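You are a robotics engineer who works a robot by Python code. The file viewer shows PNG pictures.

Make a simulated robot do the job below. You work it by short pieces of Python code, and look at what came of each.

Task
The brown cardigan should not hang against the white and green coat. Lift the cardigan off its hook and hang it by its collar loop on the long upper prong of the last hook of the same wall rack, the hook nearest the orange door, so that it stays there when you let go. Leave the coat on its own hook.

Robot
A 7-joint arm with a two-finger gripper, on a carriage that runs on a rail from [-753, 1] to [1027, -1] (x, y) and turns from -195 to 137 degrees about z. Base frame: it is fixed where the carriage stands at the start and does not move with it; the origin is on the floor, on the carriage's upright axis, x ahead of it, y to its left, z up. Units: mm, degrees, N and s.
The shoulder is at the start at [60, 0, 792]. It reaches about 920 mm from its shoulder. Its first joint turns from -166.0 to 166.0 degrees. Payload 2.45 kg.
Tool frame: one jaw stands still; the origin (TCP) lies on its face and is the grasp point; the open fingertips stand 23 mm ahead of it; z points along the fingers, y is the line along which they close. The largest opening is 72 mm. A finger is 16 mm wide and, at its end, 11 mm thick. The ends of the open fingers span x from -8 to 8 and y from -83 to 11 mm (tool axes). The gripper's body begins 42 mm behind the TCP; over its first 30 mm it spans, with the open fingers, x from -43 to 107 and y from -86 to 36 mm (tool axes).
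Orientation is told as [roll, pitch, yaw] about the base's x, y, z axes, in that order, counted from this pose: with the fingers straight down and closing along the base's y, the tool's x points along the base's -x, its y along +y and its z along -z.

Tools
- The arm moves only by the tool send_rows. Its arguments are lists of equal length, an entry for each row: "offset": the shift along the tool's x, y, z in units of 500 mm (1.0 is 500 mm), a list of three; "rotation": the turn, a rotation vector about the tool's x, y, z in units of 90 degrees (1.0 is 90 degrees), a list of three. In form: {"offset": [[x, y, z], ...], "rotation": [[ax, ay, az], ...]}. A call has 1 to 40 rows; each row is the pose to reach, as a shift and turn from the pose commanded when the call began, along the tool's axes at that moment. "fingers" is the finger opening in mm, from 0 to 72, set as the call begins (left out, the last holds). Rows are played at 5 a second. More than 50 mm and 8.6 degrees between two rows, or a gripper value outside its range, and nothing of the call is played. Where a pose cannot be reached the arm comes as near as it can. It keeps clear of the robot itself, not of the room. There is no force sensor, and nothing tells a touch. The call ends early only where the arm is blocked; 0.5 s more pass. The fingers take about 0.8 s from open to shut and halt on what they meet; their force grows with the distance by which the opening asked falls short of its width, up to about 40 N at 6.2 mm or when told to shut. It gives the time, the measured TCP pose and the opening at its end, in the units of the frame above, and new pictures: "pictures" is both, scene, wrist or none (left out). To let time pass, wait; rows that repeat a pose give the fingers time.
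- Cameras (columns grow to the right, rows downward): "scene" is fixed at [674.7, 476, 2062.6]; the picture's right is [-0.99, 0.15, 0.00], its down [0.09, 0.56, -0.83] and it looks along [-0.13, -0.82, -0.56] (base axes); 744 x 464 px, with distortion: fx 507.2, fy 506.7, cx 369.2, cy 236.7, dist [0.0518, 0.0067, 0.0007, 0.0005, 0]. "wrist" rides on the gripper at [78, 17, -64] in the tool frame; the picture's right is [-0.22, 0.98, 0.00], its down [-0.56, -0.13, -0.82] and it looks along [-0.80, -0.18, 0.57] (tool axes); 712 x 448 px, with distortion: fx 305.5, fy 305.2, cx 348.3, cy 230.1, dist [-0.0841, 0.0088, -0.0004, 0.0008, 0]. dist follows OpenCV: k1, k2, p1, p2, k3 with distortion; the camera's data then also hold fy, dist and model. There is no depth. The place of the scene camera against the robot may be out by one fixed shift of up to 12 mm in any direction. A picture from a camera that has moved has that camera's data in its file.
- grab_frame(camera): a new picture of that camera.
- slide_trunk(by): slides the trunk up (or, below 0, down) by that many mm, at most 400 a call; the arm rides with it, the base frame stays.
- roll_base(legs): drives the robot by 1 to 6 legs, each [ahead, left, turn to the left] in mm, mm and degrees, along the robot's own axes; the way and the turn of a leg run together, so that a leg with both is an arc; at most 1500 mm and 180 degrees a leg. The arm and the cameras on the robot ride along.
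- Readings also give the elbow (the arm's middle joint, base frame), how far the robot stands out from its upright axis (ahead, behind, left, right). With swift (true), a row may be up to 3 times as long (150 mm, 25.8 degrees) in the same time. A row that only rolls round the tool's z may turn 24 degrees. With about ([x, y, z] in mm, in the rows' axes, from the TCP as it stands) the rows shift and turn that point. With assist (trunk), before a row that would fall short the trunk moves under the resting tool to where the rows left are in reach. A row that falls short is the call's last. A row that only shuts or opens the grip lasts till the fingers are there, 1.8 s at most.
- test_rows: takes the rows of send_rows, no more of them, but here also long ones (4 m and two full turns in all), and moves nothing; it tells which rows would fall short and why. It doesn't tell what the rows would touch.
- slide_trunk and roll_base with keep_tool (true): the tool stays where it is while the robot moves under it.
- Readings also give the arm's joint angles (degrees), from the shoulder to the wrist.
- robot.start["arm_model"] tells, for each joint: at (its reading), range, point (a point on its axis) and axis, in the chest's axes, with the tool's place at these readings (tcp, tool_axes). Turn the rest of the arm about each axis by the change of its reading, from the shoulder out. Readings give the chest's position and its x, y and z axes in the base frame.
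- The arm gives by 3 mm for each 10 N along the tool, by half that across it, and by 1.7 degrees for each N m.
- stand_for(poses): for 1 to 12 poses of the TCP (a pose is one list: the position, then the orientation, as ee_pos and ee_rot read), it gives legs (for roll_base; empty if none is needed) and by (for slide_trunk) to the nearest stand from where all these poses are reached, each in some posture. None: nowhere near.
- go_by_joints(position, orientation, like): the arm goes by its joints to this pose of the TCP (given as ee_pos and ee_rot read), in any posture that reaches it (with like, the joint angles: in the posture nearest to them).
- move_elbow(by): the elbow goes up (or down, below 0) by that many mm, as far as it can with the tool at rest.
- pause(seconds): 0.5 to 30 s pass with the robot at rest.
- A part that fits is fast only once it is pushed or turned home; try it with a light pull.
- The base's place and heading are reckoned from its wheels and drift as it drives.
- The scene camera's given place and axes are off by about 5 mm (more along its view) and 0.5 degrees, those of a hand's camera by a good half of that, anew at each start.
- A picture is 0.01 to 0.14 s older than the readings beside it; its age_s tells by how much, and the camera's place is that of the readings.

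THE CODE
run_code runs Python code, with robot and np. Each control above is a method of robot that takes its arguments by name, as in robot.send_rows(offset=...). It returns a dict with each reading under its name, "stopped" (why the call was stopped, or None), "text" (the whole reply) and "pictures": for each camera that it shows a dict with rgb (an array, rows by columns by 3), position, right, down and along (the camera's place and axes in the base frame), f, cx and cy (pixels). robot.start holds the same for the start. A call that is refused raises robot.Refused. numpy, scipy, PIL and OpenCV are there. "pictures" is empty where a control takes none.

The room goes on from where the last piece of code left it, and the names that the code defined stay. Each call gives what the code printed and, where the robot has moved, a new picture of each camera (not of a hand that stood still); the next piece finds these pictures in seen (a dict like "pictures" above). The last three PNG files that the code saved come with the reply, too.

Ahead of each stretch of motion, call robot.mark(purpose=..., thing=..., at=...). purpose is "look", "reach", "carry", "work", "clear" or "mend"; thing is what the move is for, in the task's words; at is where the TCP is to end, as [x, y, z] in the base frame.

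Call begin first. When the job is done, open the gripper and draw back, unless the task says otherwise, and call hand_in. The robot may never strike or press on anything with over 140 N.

Request:
begin()

```text
The code runs in /workdir/runs/start0.
time: 0.0
ee_pos: [314.7, -249.1, 1000.5]
ee_rot: [0.0, 0.0, 0.0]
finger_gap: 71.8
joint angles: [18.2, -1.2, -25.7, 100.8, -29.7, 96.2, -72.9]
elbow: [82.2, -25.1, 1199.4]
trunk travel left (down, up): [-275.0, 315.0]
robot x, y, heading: [-5.3, -2.9, -0.2]
stands out: [1237.0, 963.0, 227.0, 336.0]
chest position: [-0.5, -0.1, 793.0]
chest axes: [[1.0, 0.0, 0.0], [0.0, 1.0, 0.0], [0.0, 0.0, 1.0]]
at 0 s; pictures: scene, wrist
```

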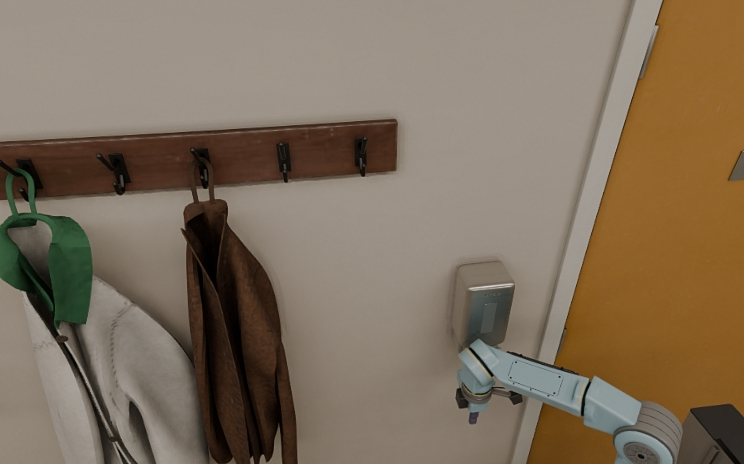

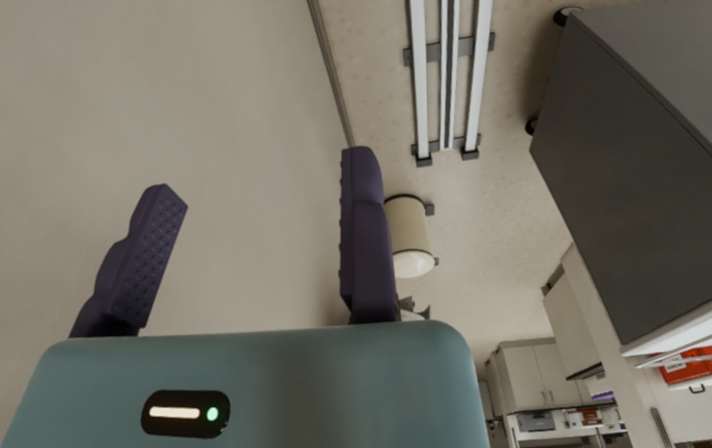

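```python
import json, os
from PIL import Image
def show(d, ind=0):
    for k,v in d.items():
        if k=='pictures':
            for c,p in v.items():
                print('pic',c,{kk:(vv if kk!='rgb' else vv.shape) for kk,vv in p.items()})
        else: print(k,':',v)
show(robot.start)
print([m for m in dir(robot) if not m.startswith('_')])
sc=robot.start['pictures']['scene']
im=Image.fromarray(sc['rgb'])
im.crop((0,100,420,300)).resize((1680,800),Image.LANCZOS).save('a.png')
im.crop((140,130,280,270)).resize((1120,1120),Image.BICUBIC).save('b.png')
im.crop((260,110,410,200)).resize((1500,900),Image.BICUBIC).save('c.png')
print(os.listdir('.'))
```

```text
stopped : None
text : time: 0.0
ee_pos: [314.7, -249.1, 1000.5]
ee_rot: [0.0, 0.0, 0.0]
finger_gap: 71.8
joint angles: [18.2, -1.2, -25.7, 100.8, -29.7, 96.2, -72.9]
elbow: [82.2, -25.1, 1199.4]
trunk travel left (down, up): [-275.0, 315.0]
robot x, y, heading: [-5.3, -2.9, -0.2]
stands out: [1237.0, 963.0, 227.0, 336.0]
chest position: [-0.5, -0.1, 793.0]
chest axes: [[1.0, 0.0, 0.0], [0.0, 1.0, 0.0], [0.0, 0.0, 1.0]]
time : 0.0
ee_pos : [314.7, -249.1, 1000.5]
ee_rot : [0.0, 0.0, 0.0]
finger_gap : 71.8
joint angles : [18.2, -1.2, -25.7, 100.8, -29.7, 96.2, -72.9]
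elbow : [82.2, -25.1, 1199.4]
trunk travel left (down, up) : [-275.0, 315.0]
robot x, y, heading : [-5.3, -2.9, -0.2]
stands out : [1237.0, 963.0, 227.0, 336.0]
chest position : [-0.5, -0.1, 793.0]
chest axes : [[1.0, 0.0, 0.0], [0.0, 1.0, 0.0], [0.0, 0.0, 1.0]]
pic scene {'position': array([ 674.7,  476. , 2062.6]), 'right': array([-0.9885,  0.1514,  0.    ]), 'down': array([ 0.0853,  0.5567, -0.8264]), 'along': array([-0.1251, -0.8168, -0.5632]), 'f': 507.2, 'cx': 369.2, 'cy': 236.7, 'fy': 506.7, 'dist': array([0.0518, 0.0067, 0.0007, 0.0005, 0.    ]), 'model': 'radial', 'age_s': 0.102, 'rgb': (464, 744, 3)}
pic wrist {'position': array([ 234.1, -232.4, 1063.6]), 'right': array([2.186e-01, 9.758e-01, 9.000e-04]), 'down': array([ 0.5595, -0.1261,  0.8192]), 'along': array([ 0.7994, -0.1786, -0.5735]), 'f': 305.5, 'cx': 348.3, 'cy': 230.1, 'fy': 305.2, 'dist': array([-0.0841,  0.0088, -0.0004,  0.0008,  0.    ]), 'model': 'radial', 'age_s': 0.071, 'rgb': (448, 712, 3)}
arm_model : {'at': [18.2, -1.19, -25.66, 100.78, -29.66, 96.25, -72.92], 'range': [[-164.0, 164.0], [-84.0, 118.0], [-147.0, 147.0], [2.0, 147.0], [-164.0, 164.0], [-164.0, 164.0], [-172.0, 172.0]], 'point': [[60.0, 0.0, -168.4], [60.0, 0.0, 0.0], [57.6, 0.8, 121.7], [79.6, -23.9, 406.5], [157.8, -99.3, 426.8], [314.7, -249.6, 389.6], [314.8, -249.6, 319.6]], 'axis': [[0.0, 0.0, -1.0], [0.3123, 0.95, 0.0], [-0.0197, 0.0065, 0.9998], [0.6928, 0.7211, 0.009], [0.7119, -0.6818, -0.1686], [0.8278, 0.2544, -0.5], [0.0002, 0.0002, -1.0]], 'slides': [False, False, False, False, False, False, False], 'tcp': [314.8, -249.5, 208.0], 'tool_axes': [[-1.0, 0.0001, -0.0002], [0.0001, 1.0, 0.0002], [0.0002, 0.0002, -1.0]]}
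['Refused', 'start']
['now.json', '.link', '.new', 'a.png', '.mark', 'c.png', '.shown', 'printed.txt', 'pics', 'b.png']
at 0 s; pictures: a.png, b.png, c.png
```

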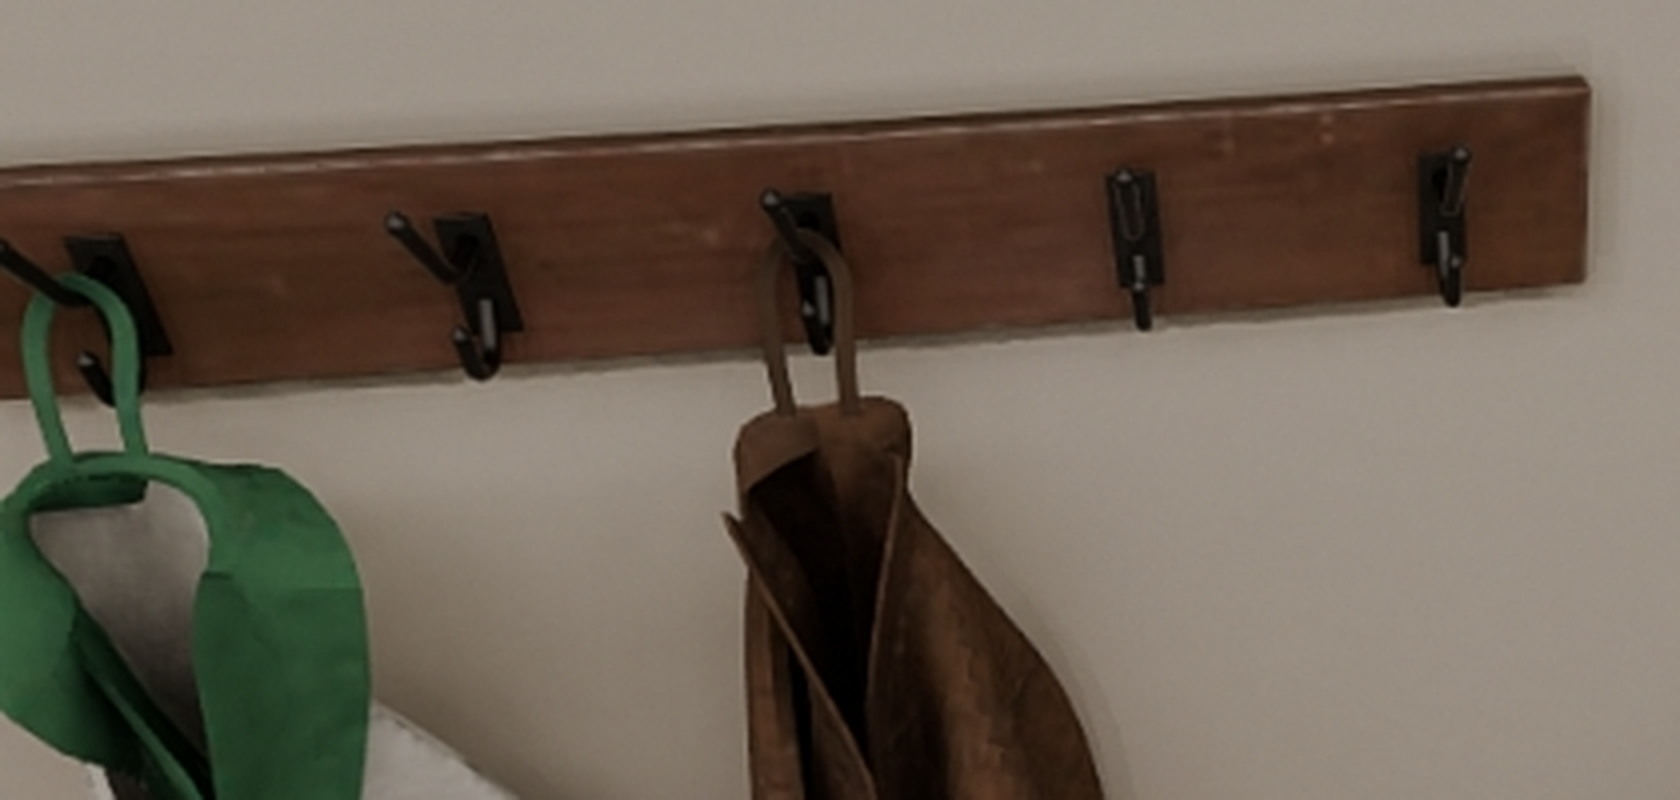

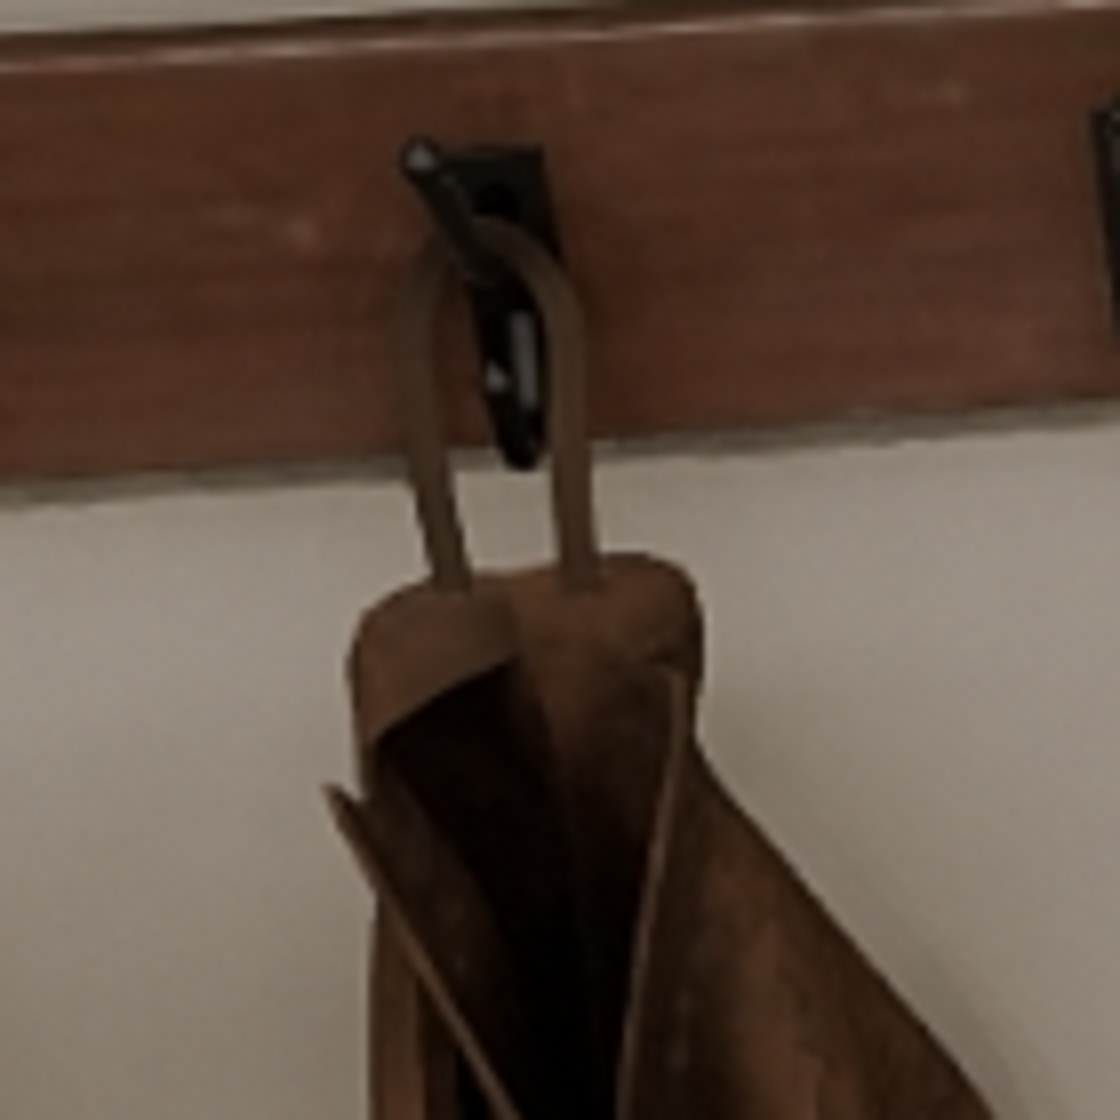

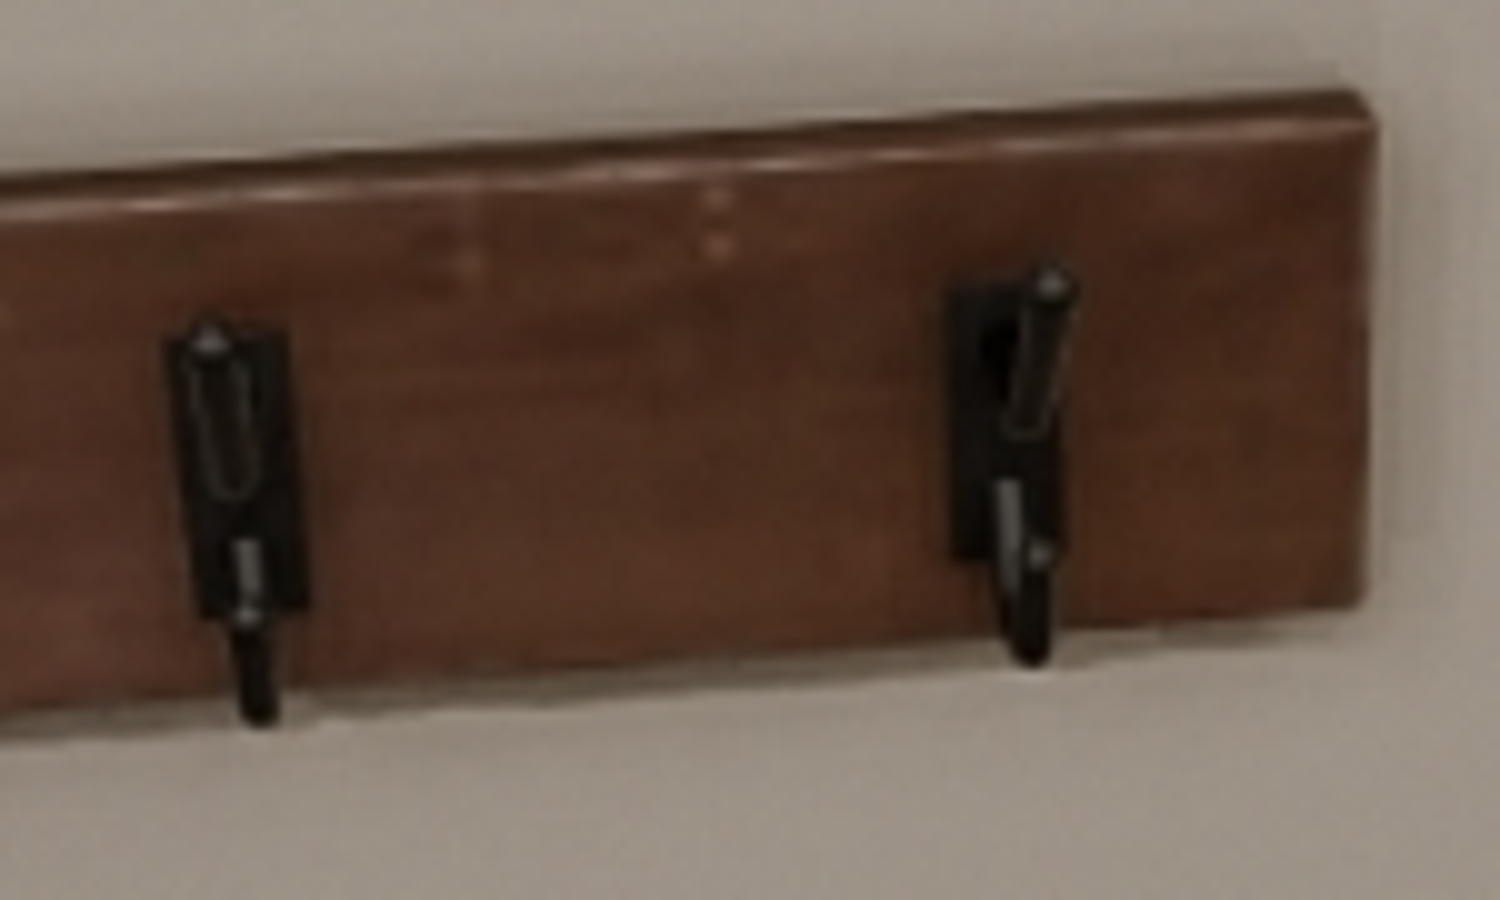

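```python
import cv2
def ray(p,u,v):
    K=np.array([[p['f'],0,p['cx']],[0,p['fy'],p['cy']],[0,0,1.]])
    xy=cv2.undistortPointsIter(np.array([[[u,v]]],float),K,np.array(p['dist'],float),None,None,(cv2.TERM_CRITERIA_COUNT|cv2.TERM_CRITERIA_EPS,100,1e-10))[0,0]
    d=xy[0]*np.array(p['right'])+xy[1]*np.array(p['down'])+np.array(p['along'])
    return np.array(p['position'],float), d/np.linalg.norm(d)
def proj(p,X):
    X=np.atleast_2d(np.array(X,float))-np.array(p['position'])
    R=np.array([p['right'],p['down'],p['along']])
    c=X@R.T
    K=np.array([[p['f'],0,p['cx']],[0,p['fy'],p['cy']],[0,0,1.]])
    uv,_=cv2.projectPoints(c.reshape(-1,1,3),np.zeros(3),np.zeros(3),K,np.array(p['dist'],float))
    return uv[:,0]
def hit(p,u,v,ax,val):
    o,d=ray(p,u,v); t=(val-o[ax])/d[ax]; return o+t*d
wr=robot.start['pictures']['wrist']
Image.fromarray(wr['rgb']).crop((280,0,520,300)).resize((960,1200),Image.BICUBIC).save('a.png')
Image.fromarray(sc['rgb']).resize((1488,928),Image.BICUBIC).save('b.png')
for uv in [(317,0),(335,70),(352,140),(307,0),(347,145)]:
    print(uv,hit(wr,*uv,2,0).round(0))
for y in [-450,-500,-550,-600]:
    print(y,[hit(sc,*uv,1,y).round(0) for uv in [(397,121),(396,171),(0,144),(0,199),(201,158),(361,146)]])
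```

```text
(317, 0) [ 523. -393.    0.]
(335, 70) [ 747. -395.    0.]
(352, 140) [1062. -401.    0.]
(307, 0) [ 516. -422.    0.]
(347, 145) [1083. -428.    0.]
-450 [array([ 478., -450., 1691.]), array([ 477., -450., 1583.]), array([1181., -450., 1686.]), array([1221., -450., 1580.]), array([ 857., -450., 1639.]), array([ 549., -450., 1644.])]
-500 [array([ 468., -500., 1671.]), array([ 466., -500., 1557.]), array([1208., -500., 1666.]), array([1251., -500., 1554.]), array([ 867., -500., 1616.]), array([ 543., -500., 1621.])]
-550 [array([ 457., -550., 1651.]), array([ 455., -550., 1531.]), array([1236., -550., 1646.]), array([1280., -550., 1528.]), array([ 877., -550., 1593.]), array([ 536., -550., 1599.])]
-600 [array([ 446., -600., 1631.]), array([ 445., -600., 1505.]), array([1263., -600., 1625.]), array([1310., -600., 1501.]), array([ 886., -600., 1571.]), array([ 529., -600., 1576.])]
at 0 s; pictures: a.png, b.png
```

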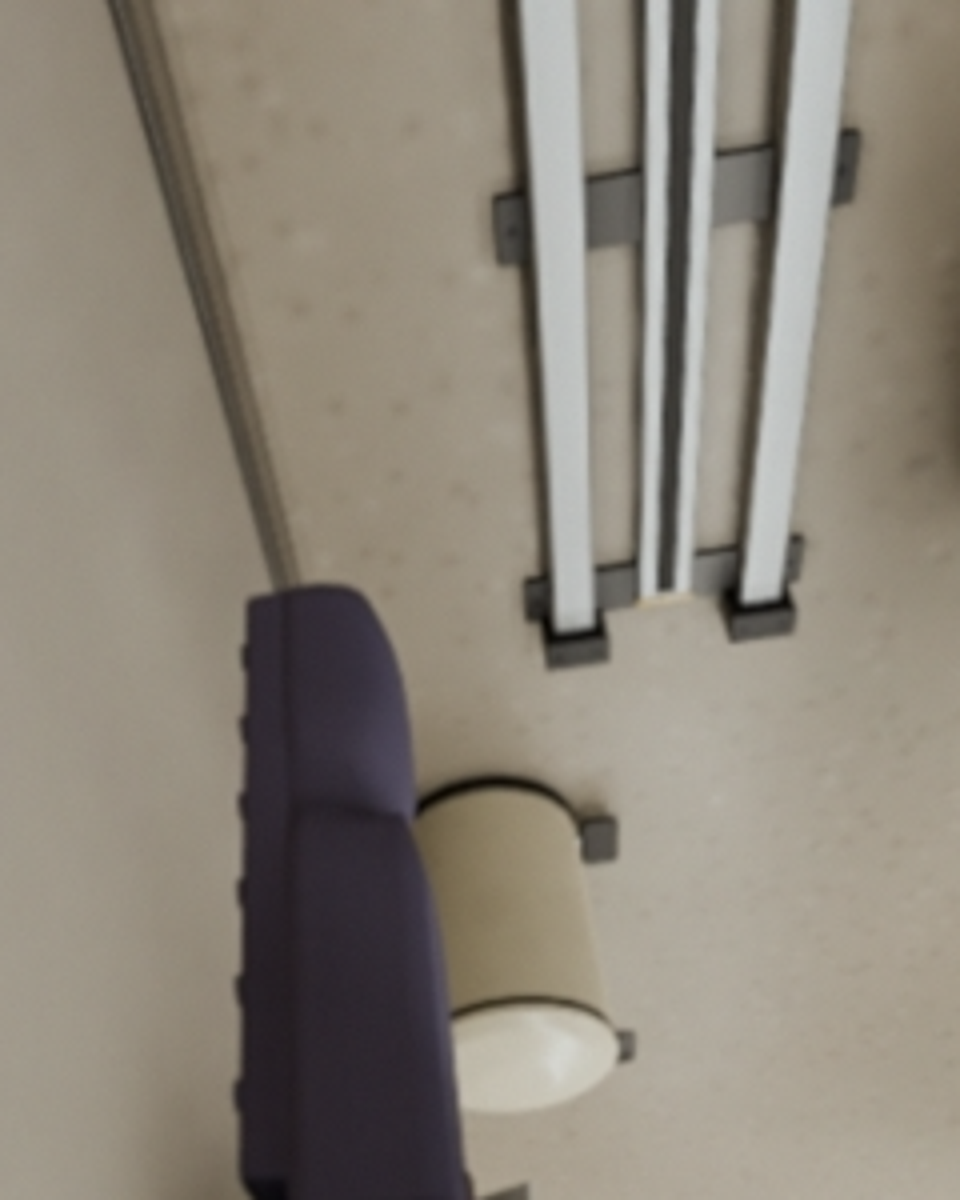

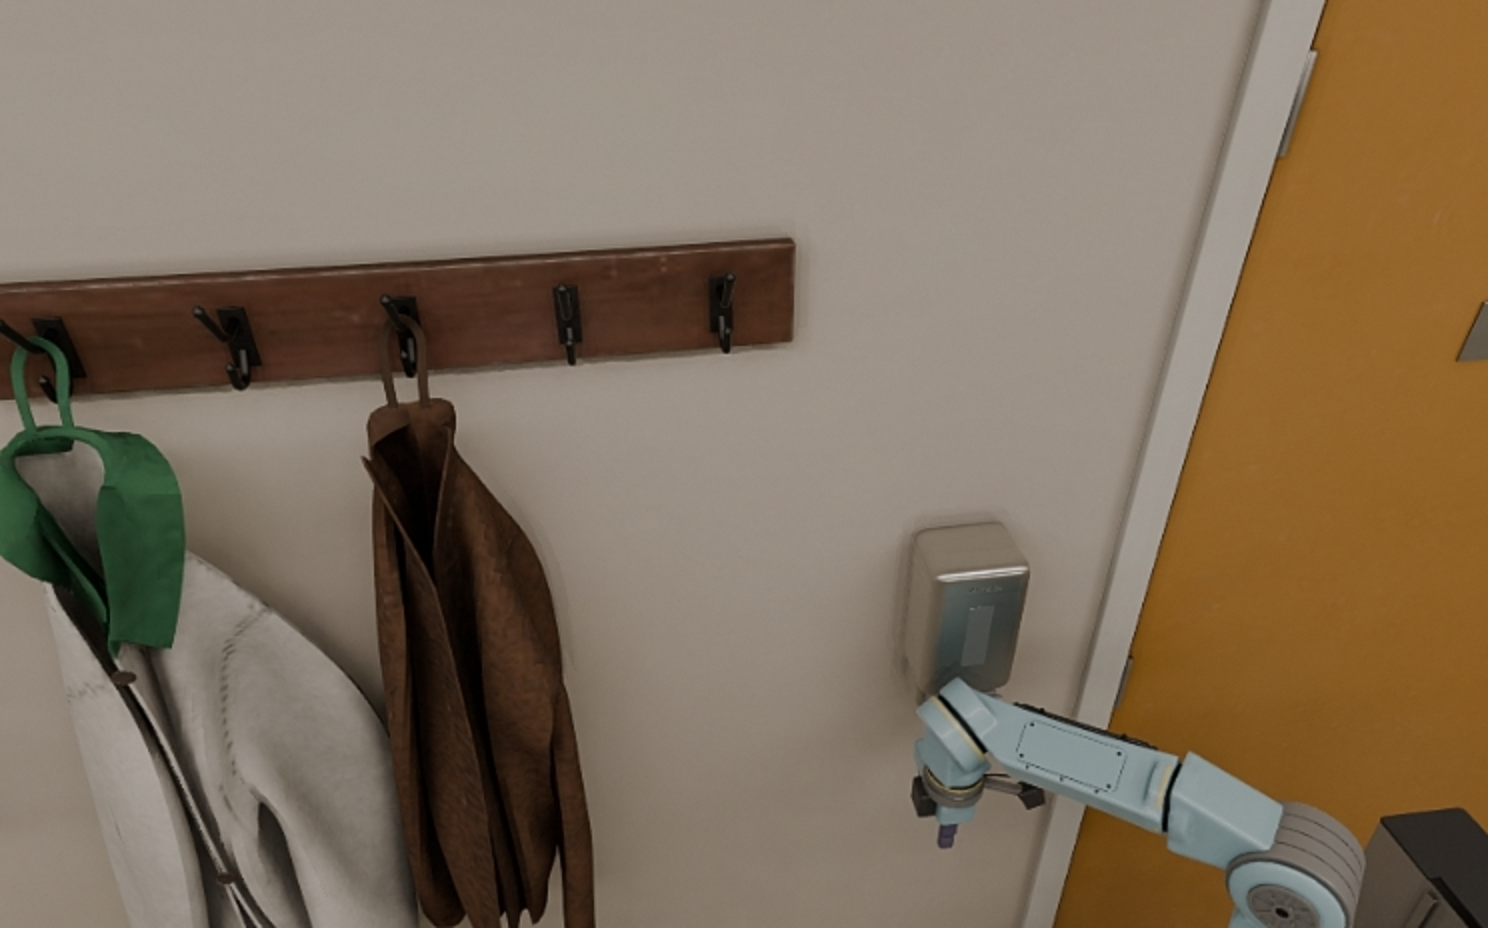

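```python
fr=[robot.grab_frame(camera='scene')['pictures']['scene']['rgb'].astype(float) for i in range(6)]
avg=np.mean(fr,0)
def crop(img,box,s,name,gamma=0.6,grid=10):
    from PIL import ImageDraw
    a=(255*(np.clip(img,0,255)/255.)**gamma).astype(np.uint8)
    I=Image.fromarray(a).crop(box).resize(((box[2]-box[0])*s,(box[3]-box[1])*s),Image.BICUBIC)
    D=ImageDraw.Draw(I)
    if grid:
        for u in range((box[0]//grid+1)*grid,box[2],grid):
            x=(u-box[0]+0.5)*s; D.line([(x,0),(x,8)],fill=(255,255,0)); D.text((x+2,8),str(u),fill=(255,255,0))
        for v in range((box[1]//grid+1)*grid,box[3],grid):
            y=(v-box[1]+0.5)*s; D.line([(0,y),(8,y)],fill=(255,255,0)); D.text((10,y-5),str(v),fill=(255,255,0))
    if name: I.save(name)
    return I
crop(avg,(0,140,140,250),10,'a.png')
crop(avg,(160,135,260,275),9,'b.png')
crop(avg,(265,125,385,195),12,'c.png')
```

```text
at 0 s; pictures: a.png, b.png, c.png
```

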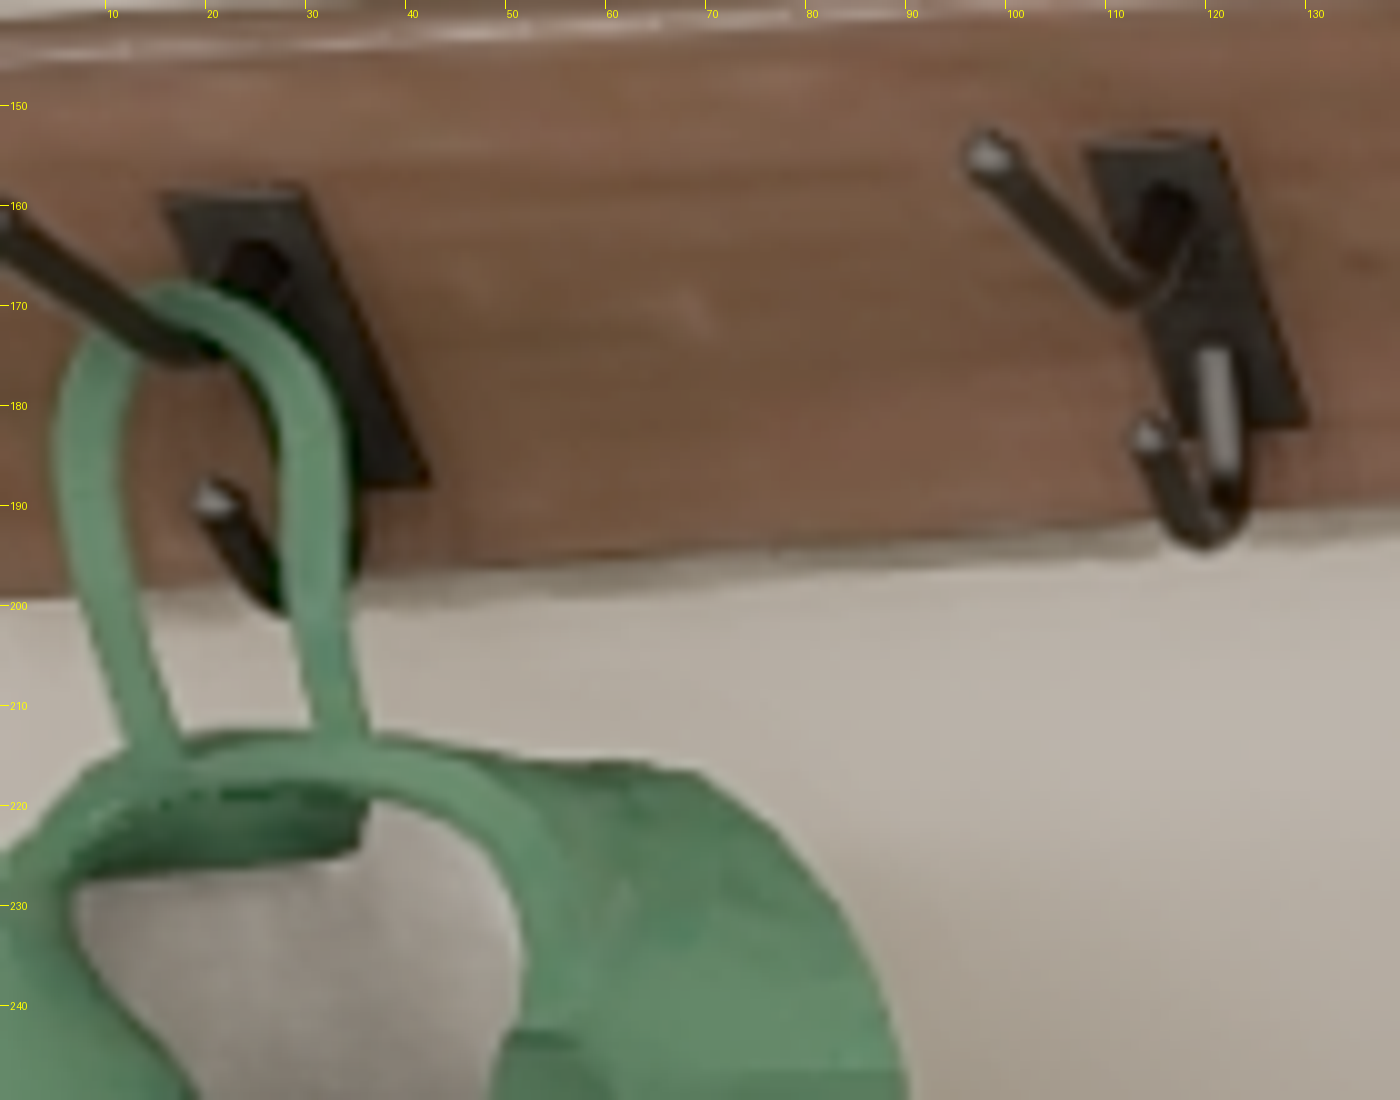

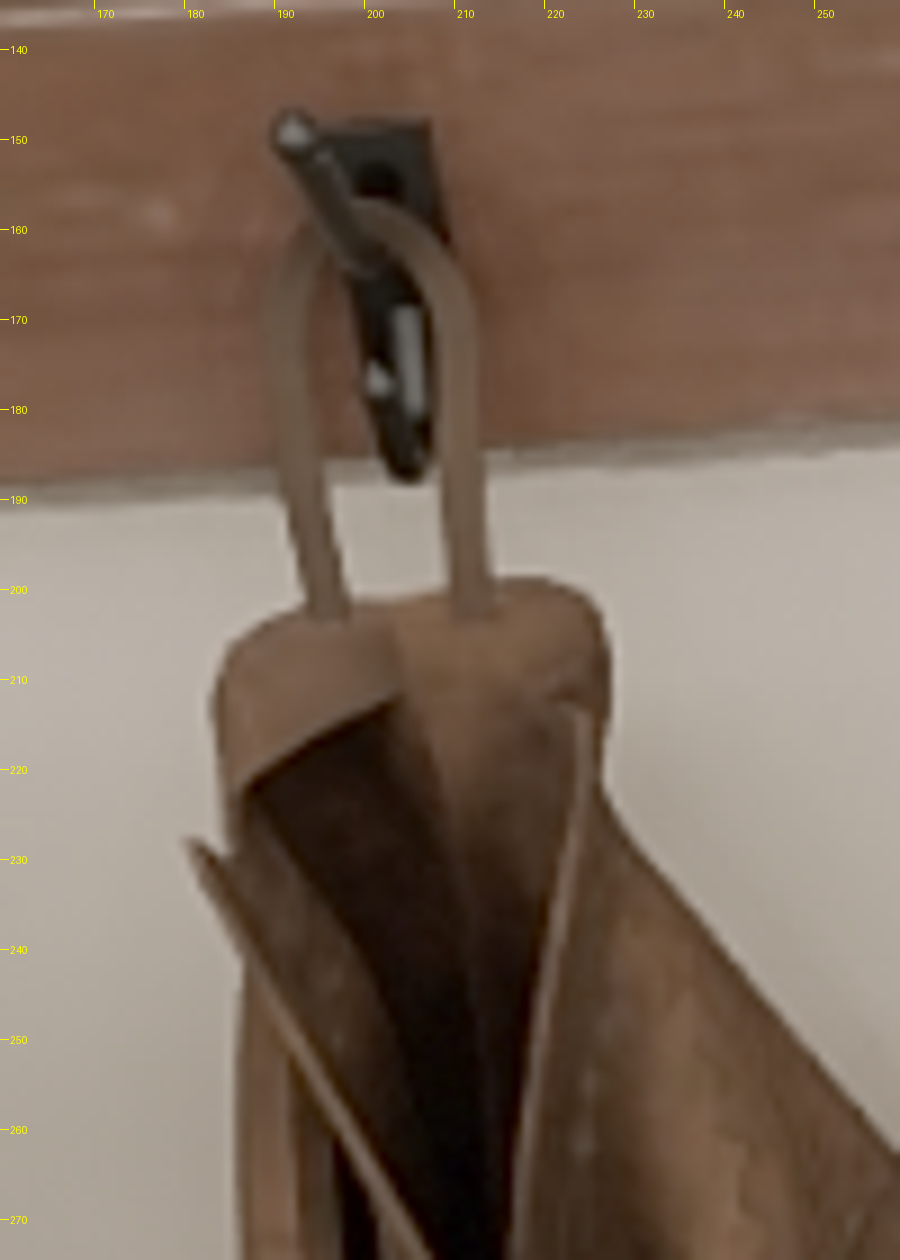

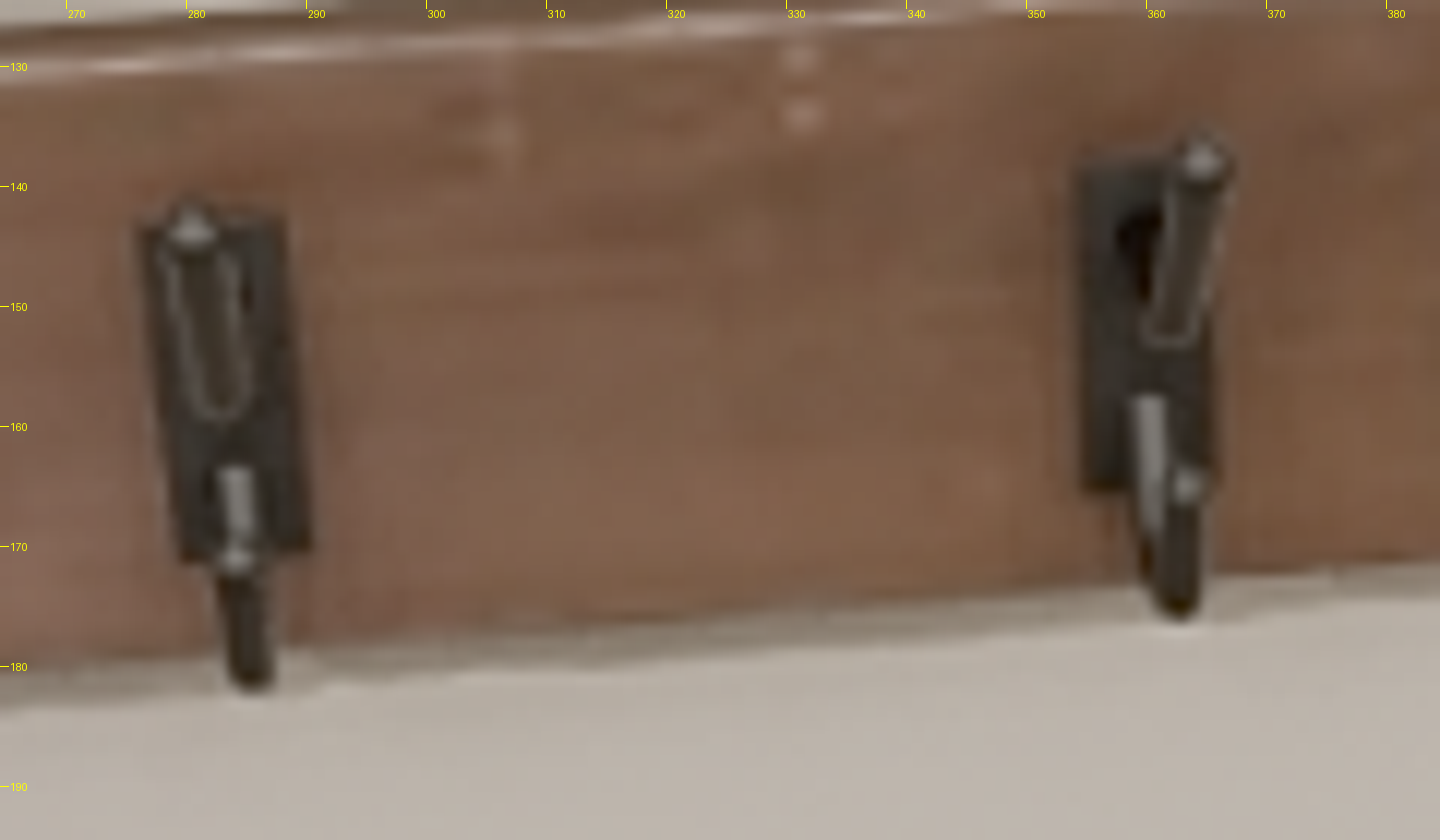

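```python
from scipy.optimize import least_squares
obs={'plateTop':{1:(22.8,158.7),2:(114.6,153.8),4:(282.0,142.8)},
'plateBR':{1:(42.6,188),2:(130.3,182),4:(290.6,170.3)},
'root':{1:(25,166.8),2:(116,161),3:(201.7,155.2),5:(360,144.5)},
'tip':{2:(98.3,155.2),3:(192.1,149.4),4:(280.5,143.9),5:(364.6,138.0)},
'bend':{1:(18,173),2:(112.5,167.3),4:(282.8,156.8),5:(361.9,151)},
'ltip':{1:(20.8,189.6),2:(114.3,183.2),3:(201.5,177),4:(284.1,171),5:(363.3,165)},
'lbot':{2:(119.8,191.8),3:(204.8,185.8),4:(285.4,179.8),5:(362.6,173.8)}}
names=list(obs)
Y0=-388
def res(q):
    x5,s,dz=q[:3]; r=[]
    for i,n in enumerate(names):
        y,z=q[3+2*i:5+2*i]
        if n in('root',): r.append((y-Y0)*5)
        if n in('plateTop','plateBR'): r.append((y-Y0)*0.5)
        for k,uv in obs[n].items():
            x=x5+(5-k)*s-(q[-1] if n=='plateBR' else 0)
            r+=list(proj(sc,[x,y,z+dz*(5-k)])[0]-uv)
    return r
q0=[557,140,0]+[-380,1660]*len(names)+[11]
S=least_squares(res,q0); q=S.x
print(q[:3],q[-1],np.abs(S.fun).max())
for i,n in enumerate(names): print(n,q[3+2*i:5+2*i].round(1))
for y in [-365,-355,-345]:
    print(y,{n:hit(sc,*uv,1,y).round(0).tolist() for n,uv in dict(top=(200,159),Lmid=(191.3,172),Rmid=(210.4,171),Lbot=(196,202.5),Rbot=(212,202.5),cL=(183,212),cR=(227.5,208),flapL=(180.5,228),flapR=(224,213)).items()})
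```

```text
[559.7731578  141.3698494   -1.10177047] 11.258505707101364 0.5383891123477724
plateTop [-388.8 1687.8]
plateBR [-388.3 1632.5]
root [-388.  1674.7]
tip [-322.4 1715.6]
bend [-360.1 1675.4]
ltip [-347.7 1652.6]
lbot [-359.  1629.4]
-365 {'top': [842.0, -365.0, 1676.0], 'Lmid': [861.0, -365.0, 1653.0], 'Rmid': [829.0, -365.0, 1652.0], 'Lbot': [865.0, -365.0, 1591.0], 'Rbot': [837.0, -365.0, 1589.0], 'cL': [891.0, -365.0, 1573.0], 'cR': [812.0, -365.0, 1575.0], 'flapL': [902.0, -365.0, 1539.0], 'flapR': [820.0, -365.0, 1565.0]}
-355 {'top': [840.0, -355.0, 1681.0], 'Lmid': [859.0, -355.0, 1658.0], 'Rmid': [827.0, -355.0, 1657.0], 'Lbot': [863.0, -355.0, 1597.0], 'Rbot': [835.0, -355.0, 1594.0], 'cL': [889.0, -355.0, 1579.0], 'cR': [810.0, -355.0, 1581.0], 'flapL': [900.0, -355.0, 1545.0], 'flapR': [818.0, -355.0, 1570.0]}
-345 {'top': [838.0, -345.0, 1685.0], 'Lmid': [857.0, -345.0, 1662.0], 'Rmid': [825.0, -345.0, 1662.0], 'Lbot': [860.0, -345.0, 1602.0], 'Rbot': [833.0, -345.0, 1600.0], 'cL': [886.0, -345.0, 1585.0], 'cR': [809.0, -345.0, 1586.0], 'flapL': [897.0, -345.0, 1552.0], 'flapR': [816.0, -345.0, 1576.0]}
at 0 s; pictures: none, as the robot has not moved
```

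```python
from scipy.spatial.transform import Rotation as Rot
AM=robot.start['arm_model']
P=np.array(AM['point']);A=np.array(AM['axis']);A/=np.linalg.norm(A,axis=1)[:,None]
q_at=np.array(AM['at']); RNG=np.array(AM['range'])
T0=np.array(AM['tcp']); Rt0=np.array(AM['tool_axes']).T
def fk(qd,chest=np.zeros(3),head=0):
    R=np.eye(3);t=np.zeros(3);pts=[];axs=[]
    for i in range(7):
        pts.append(R@P[i]+t);axs.append(R@A[i])
        Ri=Rot.from_rotvec(A[i]*np.radians(qd[i]-q_at[i])).as_matrix()
        t=t+R@(P[i]-Ri@P[i]);R=R@Ri
    H=Rot.from_euler('z',head,degrees=True).as_matrix()
    return H@(R@T0+t)+chest, H@R@Rt0, np.array(pts)@H.T+chest, np.array(axs)@H.T
RD=np.diag([-1.,1,-1])
def rpy2R(r): return Rot.from_euler('xyz',r,degrees=True).as_matrix()@RD
def R2rpy(R): return Rot.from_matrix(R@RD.T).as_euler('xyz',degrees=True)
def toolR(pitch,yaw=0):
    a=np.radians(pitch)
    z=np.array([0,-np.cos(a),-np.sin(a)]);x=np.array([0,np.sin(a),-np.cos(a)]);y=np.cross(z,x)
    return Rot.from_euler('z',yaw,degrees=True).as_matrix()@np.column_stack([x,y,z])
def ik(p,R,chest,qs,head=0,w=0.02):
    def f(q):
        pp,RR,_,_=fk(q,chest,head)
        return np.r_[pp-p,Rot.from_matrix(RR@R.T).as_rotvec()*300,w*(q-qs)]
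    S=least_squares(f,np.clip(qs,RNG[:,0]+1,RNG[:,1]-1),bounds=(RNG[:,0],RNG[:,1]))
    return S.x,np.linalg.norm(S.fun[:6])
print('disp wall', [hit(sc,*uv,1,-410).round(0) for uv in [(457,267),(499,261),(452,330)]])
for y in [-330,-310,-290]: print('disp front',y,[hit(sc,*uv,1,y).round(0) for uv in [(469,289),(514,284),(505,341)]])
for y in [-380,-330,-280]: print('cardigan',y,[hit(sc,*uv,1,y).round(0) for uv in [(265,265),(281,340),(297,462),(215,460),(250,462),(186,280)]])
print(R2rpy(toolR(20)))
rng=np.random.default_rng(0)
for cx in [500,600]:
  chest=np.array([cx,0,793+300.])
  sols=[]
  for k in range(25):
    qs=q_at if k==0 else rng.uniform(RNG[:,0],RNG[:,1])
    qq,e=ik(np.array([846,-335,1618.]),toolR(20),chest,qs,w=0.002)
    if e<1:
        qq,e=ik(np.array([846,-335,1618.]),toolR(20),chest,qq,w=0.002)
        sols.append(qq)
  sols.sort(key=lambda q:np.abs(q-q_at).sum())
  for s in sols[:8]: print(cx,s.round(0),fk(s,chest)[2][3].round(0))
```

```text
disp wall [array([ 335., -410., 1346.]), array([ 235., -410., 1352.]), array([ 328., -410., 1145.])]
disp front -330 [array([ 332., -330., 1347.]), array([ 231., -330., 1348.]), array([ 224., -330., 1172.])]
disp front -310 [array([ 341., -310., 1364.]), array([ 242., -310., 1366.]), array([ 235., -310., 1194.])]
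disp front -290 [array([ 349., -290., 1382.]), array([ 253., -290., 1384.]), array([ 246., -290., 1216.])]
cardigan -380 [array([ 761., -380., 1424.]), array([ 749., -380., 1205.]), array([ 749., -380.,  727.]), array([ 962., -380.,  791.]), array([ 874., -380.,  759.]), array([ 921., -380., 1405.])]
cardigan -330 [array([ 756., -330., 1461.]), array([ 745., -330., 1256.]), array([ 745., -330.,  805.]), array([ 945., -330.,  865.]), array([ 863., -330.,  835.]), array([ 906., -330., 1443.])]
cardigan -280 [array([ 751., -280., 1499.]), array([ 740., -280., 1306.]), array([ 740., -280.,  883.]), array([ 928., -280.,  940.]), array([ 851., -280.,  911.]), array([ 892., -280., 1482.])]
[ 2.54444375e-14 -7.00000000e+01 -9.00000000e+01]
500 [  8.   3. -25.  59. -81.  88.  26.] [ 616.  -24. 1496.]
500 [  5.   3. -27.  59. -80.  88.  26.] [ 616.  -23. 1496.]
500 [ 38.   3.   9.  59. -85.  90.  26.] [ 611.  -32. 1496.]
500 [ 58.   4.  31.  59. -88.  92.  26.] [ 608.  -38. 1496.]
500 [ 75.   5.  52.  59. -92.  94.  26.] [ 604.  -47. 1496.]
500 [ 77.   5.  54.  59. -93.  94.  26.] [ 603.  -48. 1496.]
500 [-164.  -54.   15.   59.   54.  122.  -50.] [ 852.  -94. 1361.]
500 [  50.    3.   23.   59.  147.  -91. -100.] [ 609.  -36. 1496.]
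600 [  5. -10. -26.  72. -86.  86.  26.] [ 620.  -14. 1498.]
600 [ 26.  -9. -11.  72. -78.  81.  26.] [ 633.    5. 1500.]
600 [ 85. -11.  30.  72. -55.  71.  20.] [ 675.   46. 1498.]
600 [113. -16.  45.  72. -36.  65.  11.] [ 718.   69. 1491.]
600 [ -31.   31. -135.   72.   10.   68.  -20.] [ 834.   72. 1455.]
600 [127. -21.  48.  72. -20.  63.   2.] [ 756.   78. 1481.]
600 [129. -22.  48.  72. -18.  63.   0.] [ 761.   79. 1480.]
600 [  71.  -10.   21.   72.  159.  -73. -117.] [ 662.   36. 1499.]
at 0 s; pictures: none, as the robot has not moved
```

```python
from PIL import ImageDraw
from scipy.spatial.transform import Slerp
p0=np.array(robot.start['ee_pos']);R0=rpy2R(robot.start['ee_rot'])
camT=R0.T@(wr['position']-p0); camR=R0.T@np.column_stack([wr['right'],wr['down'],wr['along']])
print(camT,camR.T)
def wcam(p,R):
    c=dict(wr); c['position']=p+R@camT; M=R@camR; c['right'],c['down'],c['along']=M.T; return c
def hookpts(x,dz=0): return np.array([[x,-388,1675+dz],[x,-360,1675+dz],[x,-322,1716+dz]]),np.array([[x,-388,1648+dz],[x,-359,1629+dz],[x,-348,1653+dz]])
loop=np.array([[857,-330,1610],[858,-352,1660],[842,-362,1683],[827,-352,1660],[830,-330,1610]])
tiles=[]
for p,pit in [((720,-180,1620),25),((760,-180,1620),25),((800,-180,1620),25),((868,-250,1640),25)]:
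    c=wcam(np.array(p,float),toolR(pit))
    I=Image.fromarray(wr['rgb']).copy();D=ImageDraw.Draw(I)
    for x in [560,701,843]:
        for h in hookpts(x): D.line([tuple(a) for a in proj(c,h)],fill=(255,0,0),width=3)
    D.line([tuple(a) for a in proj(c,loop)],fill=(0,255,0),width=3)
    tiles.append(np.array(I))
Image.fromarray(np.vstack([np.hstack(tiles[:2]),np.hstack(tiles[2:])])).save('a.png')
def rows_from(pc,Rc,poses):
    off=[(Rc.T@(p-pc)/500).tolist() for p,R in poses]
    rot=[(Rot.from_matrix(Rc.T@R).as_rotvec()/(np.pi/2)).tolist() for p,R in poses]
    return dict(offset=off,rotation=rot)
print(robot.stand_for(poses=[[868,-335,1618]+list(R2rpy(toolR(25))),[868,-285,1690]+list(R2rpy(toolR(25))),[585,-285,1690]+list(R2rpy(toolR(25))),[585,-340,1620]+list(R2rpy(toolR(25)))])['text'])
```

```text
[ 80.6  16.7 -63.1] [[-2.186e-01  9.758e-01 -9.000e-04]
 [-5.595e-01 -1.261e-01 -8.192e-01]
 [-7.994e-01 -1.786e-01  5.735e-01]]
legs: [[676.1, -0.8, 0.0], [0.0, 0.0, -30.0]]
by: 300.0
at 0 s; pictures: scene, wrist, a.png
```

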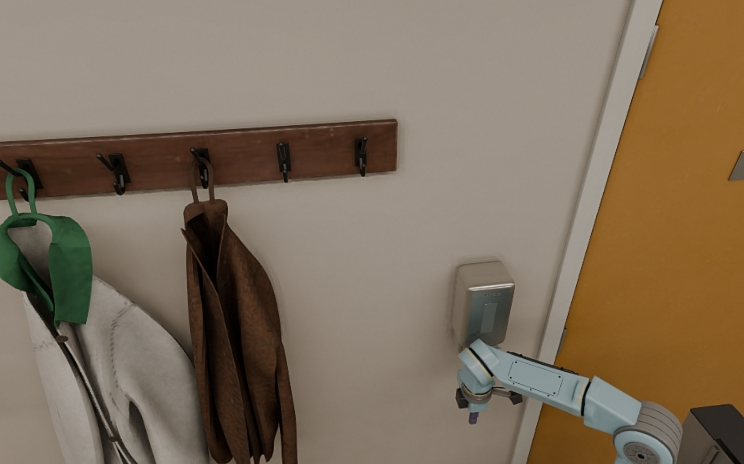

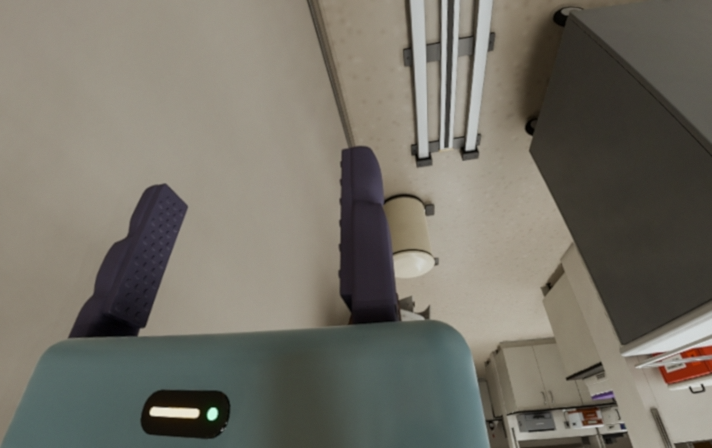

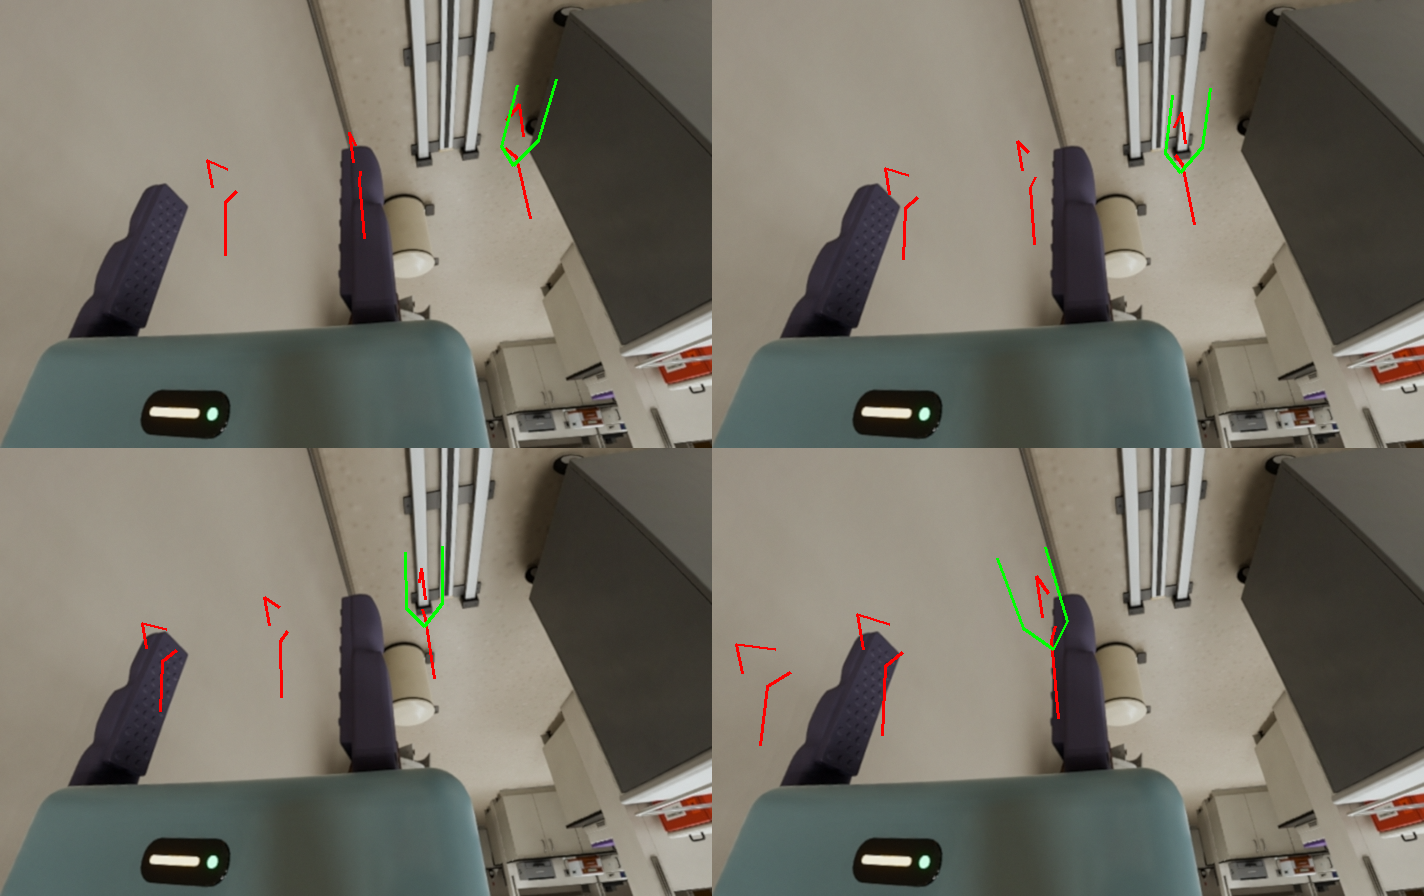

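```python
def ease(n):
    t=np.arange(1,n+1)/n
    return 0.5*(t*t*(3-2*t))+0.5*t
def line(pa,Ra,pb,Rb,n,bow=np.zeros(3),e=True):
    s=ease(n) if e else np.arange(1,n+1)/n
    sl=Slerp([0,1],Rot.from_matrix([Ra,Rb]))
    return [(pa+(pb-pa)*k+np.array(bow)*4*k*(1-k),sl(min(k,1)).as_matrix()) for k in s]
BX=630;UP=305
path1=line(p0,R0,np.array([755.-BX,-180,1620-UP]),toolR(25),18,bow=[0,25,0])
r=robot.test_rows(**rows_from(p0,R0,path1)); print(r['text'])
qq=q_at.copy();ch=np.array([0,0,793.])
for p,R in path1:
    qq,e=ik(p,R,ch,qq)
print(qq.round(0),e,fk(qq,ch)[2][3].round(0))
ch=np.array([BX,0,793.+UP]);pa=np.array([755.,-180,1620])
for pb in [(866,-250,1640),(866,-335,1618),(866,-280,1690),(725,-270,1690),(582,-280,1690),(582,-345,1625),(582,-200,1650)]:
    pb=np.array(pb,float)
    for p,R in line(pa,toolR(25),pb,toolR(25),6): qq,e=ik(p,R,ch,qq)
    pa=pb; print(pb,qq.round(0),round(e,1),fk(qq,ch)[2][3].round(0))
print([hit(wr,*uv,2,0).round(0) for uv in [(565,18),(533,127)]])
```

```text
every row is in reach
[ 52. -31.   7.  82. -66.  92.   9.] 0.00027592293525297766 [ -45.  140. 1161.]
[ 866. -250. 1640.] [ 55. -14.  17.  68. -72.  94.  15.] 0.0 [ 665.   55. 1501.]
[ 866. -335. 1618.] [ 55.  -8.   8.  70. -64.  81.  18.] 0.0 [ 682.   21. 1505.]
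[ 866. -280. 1690.] [ 54.  -3.  18.  47. -79. 105.   1.] 0.0 [ 706.   -3. 1505.]
[ 725. -270. 1690.] [ 52. -16.  -7.  58. -57.  93.  -9.] 0.0 [ 639.   59. 1498.]
[ 582. -280. 1690.] [ 41. -20. -35.  54. -46.  92. -27.] 0.0 [ 592.   57. 1490.]
[ 582. -345. 1625.] [ 38. -23. -39.  71. -42.  71. -15.] 0.0 [ 573.   62. 1483.]
[ 582. -200. 1650.] [ 53. -33. -19.  72. -50.  89. -20.] 0.0 [ 565.  147. 1457.]
[array([719., 366.,   0.]), array([1148.,  360.,    0.])]
at 0 s; pictures: scene, wrist
```

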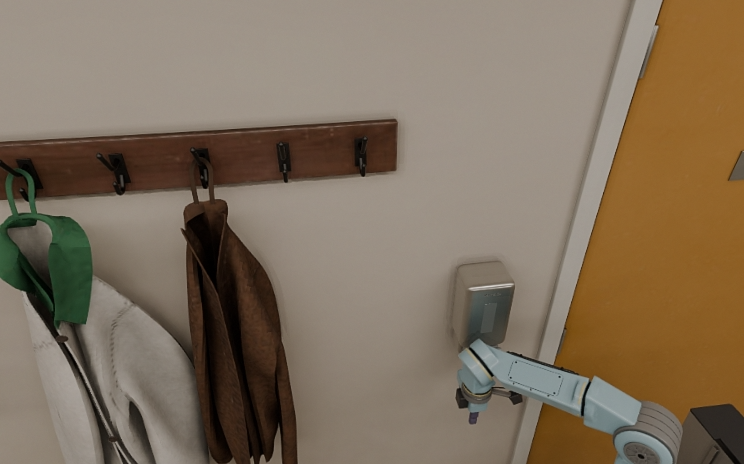

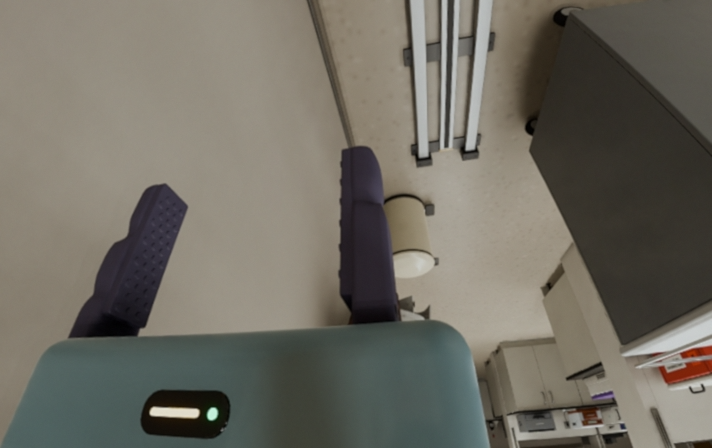

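```python
for y in [60,0,-60,-200,-350]:
    print(y,[hit(sc,*uv,1,y).round(0) for uv in [(690,409),(733,404),(716,441)]])
print(proj(sc,[[82,-25,1199],[0,0,793],[60,0,792],[314.7,-249,977]]))
crop(avg,(560,340,744,464),7,'a.png')
```

```text
60 [array([ 131.,   60., 1418.]), array([  64.,   60., 1419.]), array([  55.,   60., 1326.])]
0 [array([  53.,   -0., 1325.]), array([ -24.,    0., 1326.]), array([ -35.,    0., 1220.])]
-60 [array([ -25.,  -60., 1232.]), array([-112.,  -60., 1233.]), array([-124.,  -60., 1114.])]
-200 [array([-208., -200., 1015.]), array([-317., -200., 1016.]), array([-333., -200.,  866.])]
-350 [array([-404., -350.,  783.]), array([-537., -350.,  784.]), array([-557., -350.,  600.])]
[[642.68558554 442.58866183]
 [632.50431632 558.04495115]
 [607.16872971 561.90220754]
 [470.21507564 426.46763206]]
at 0 s; pictures: a.png
```

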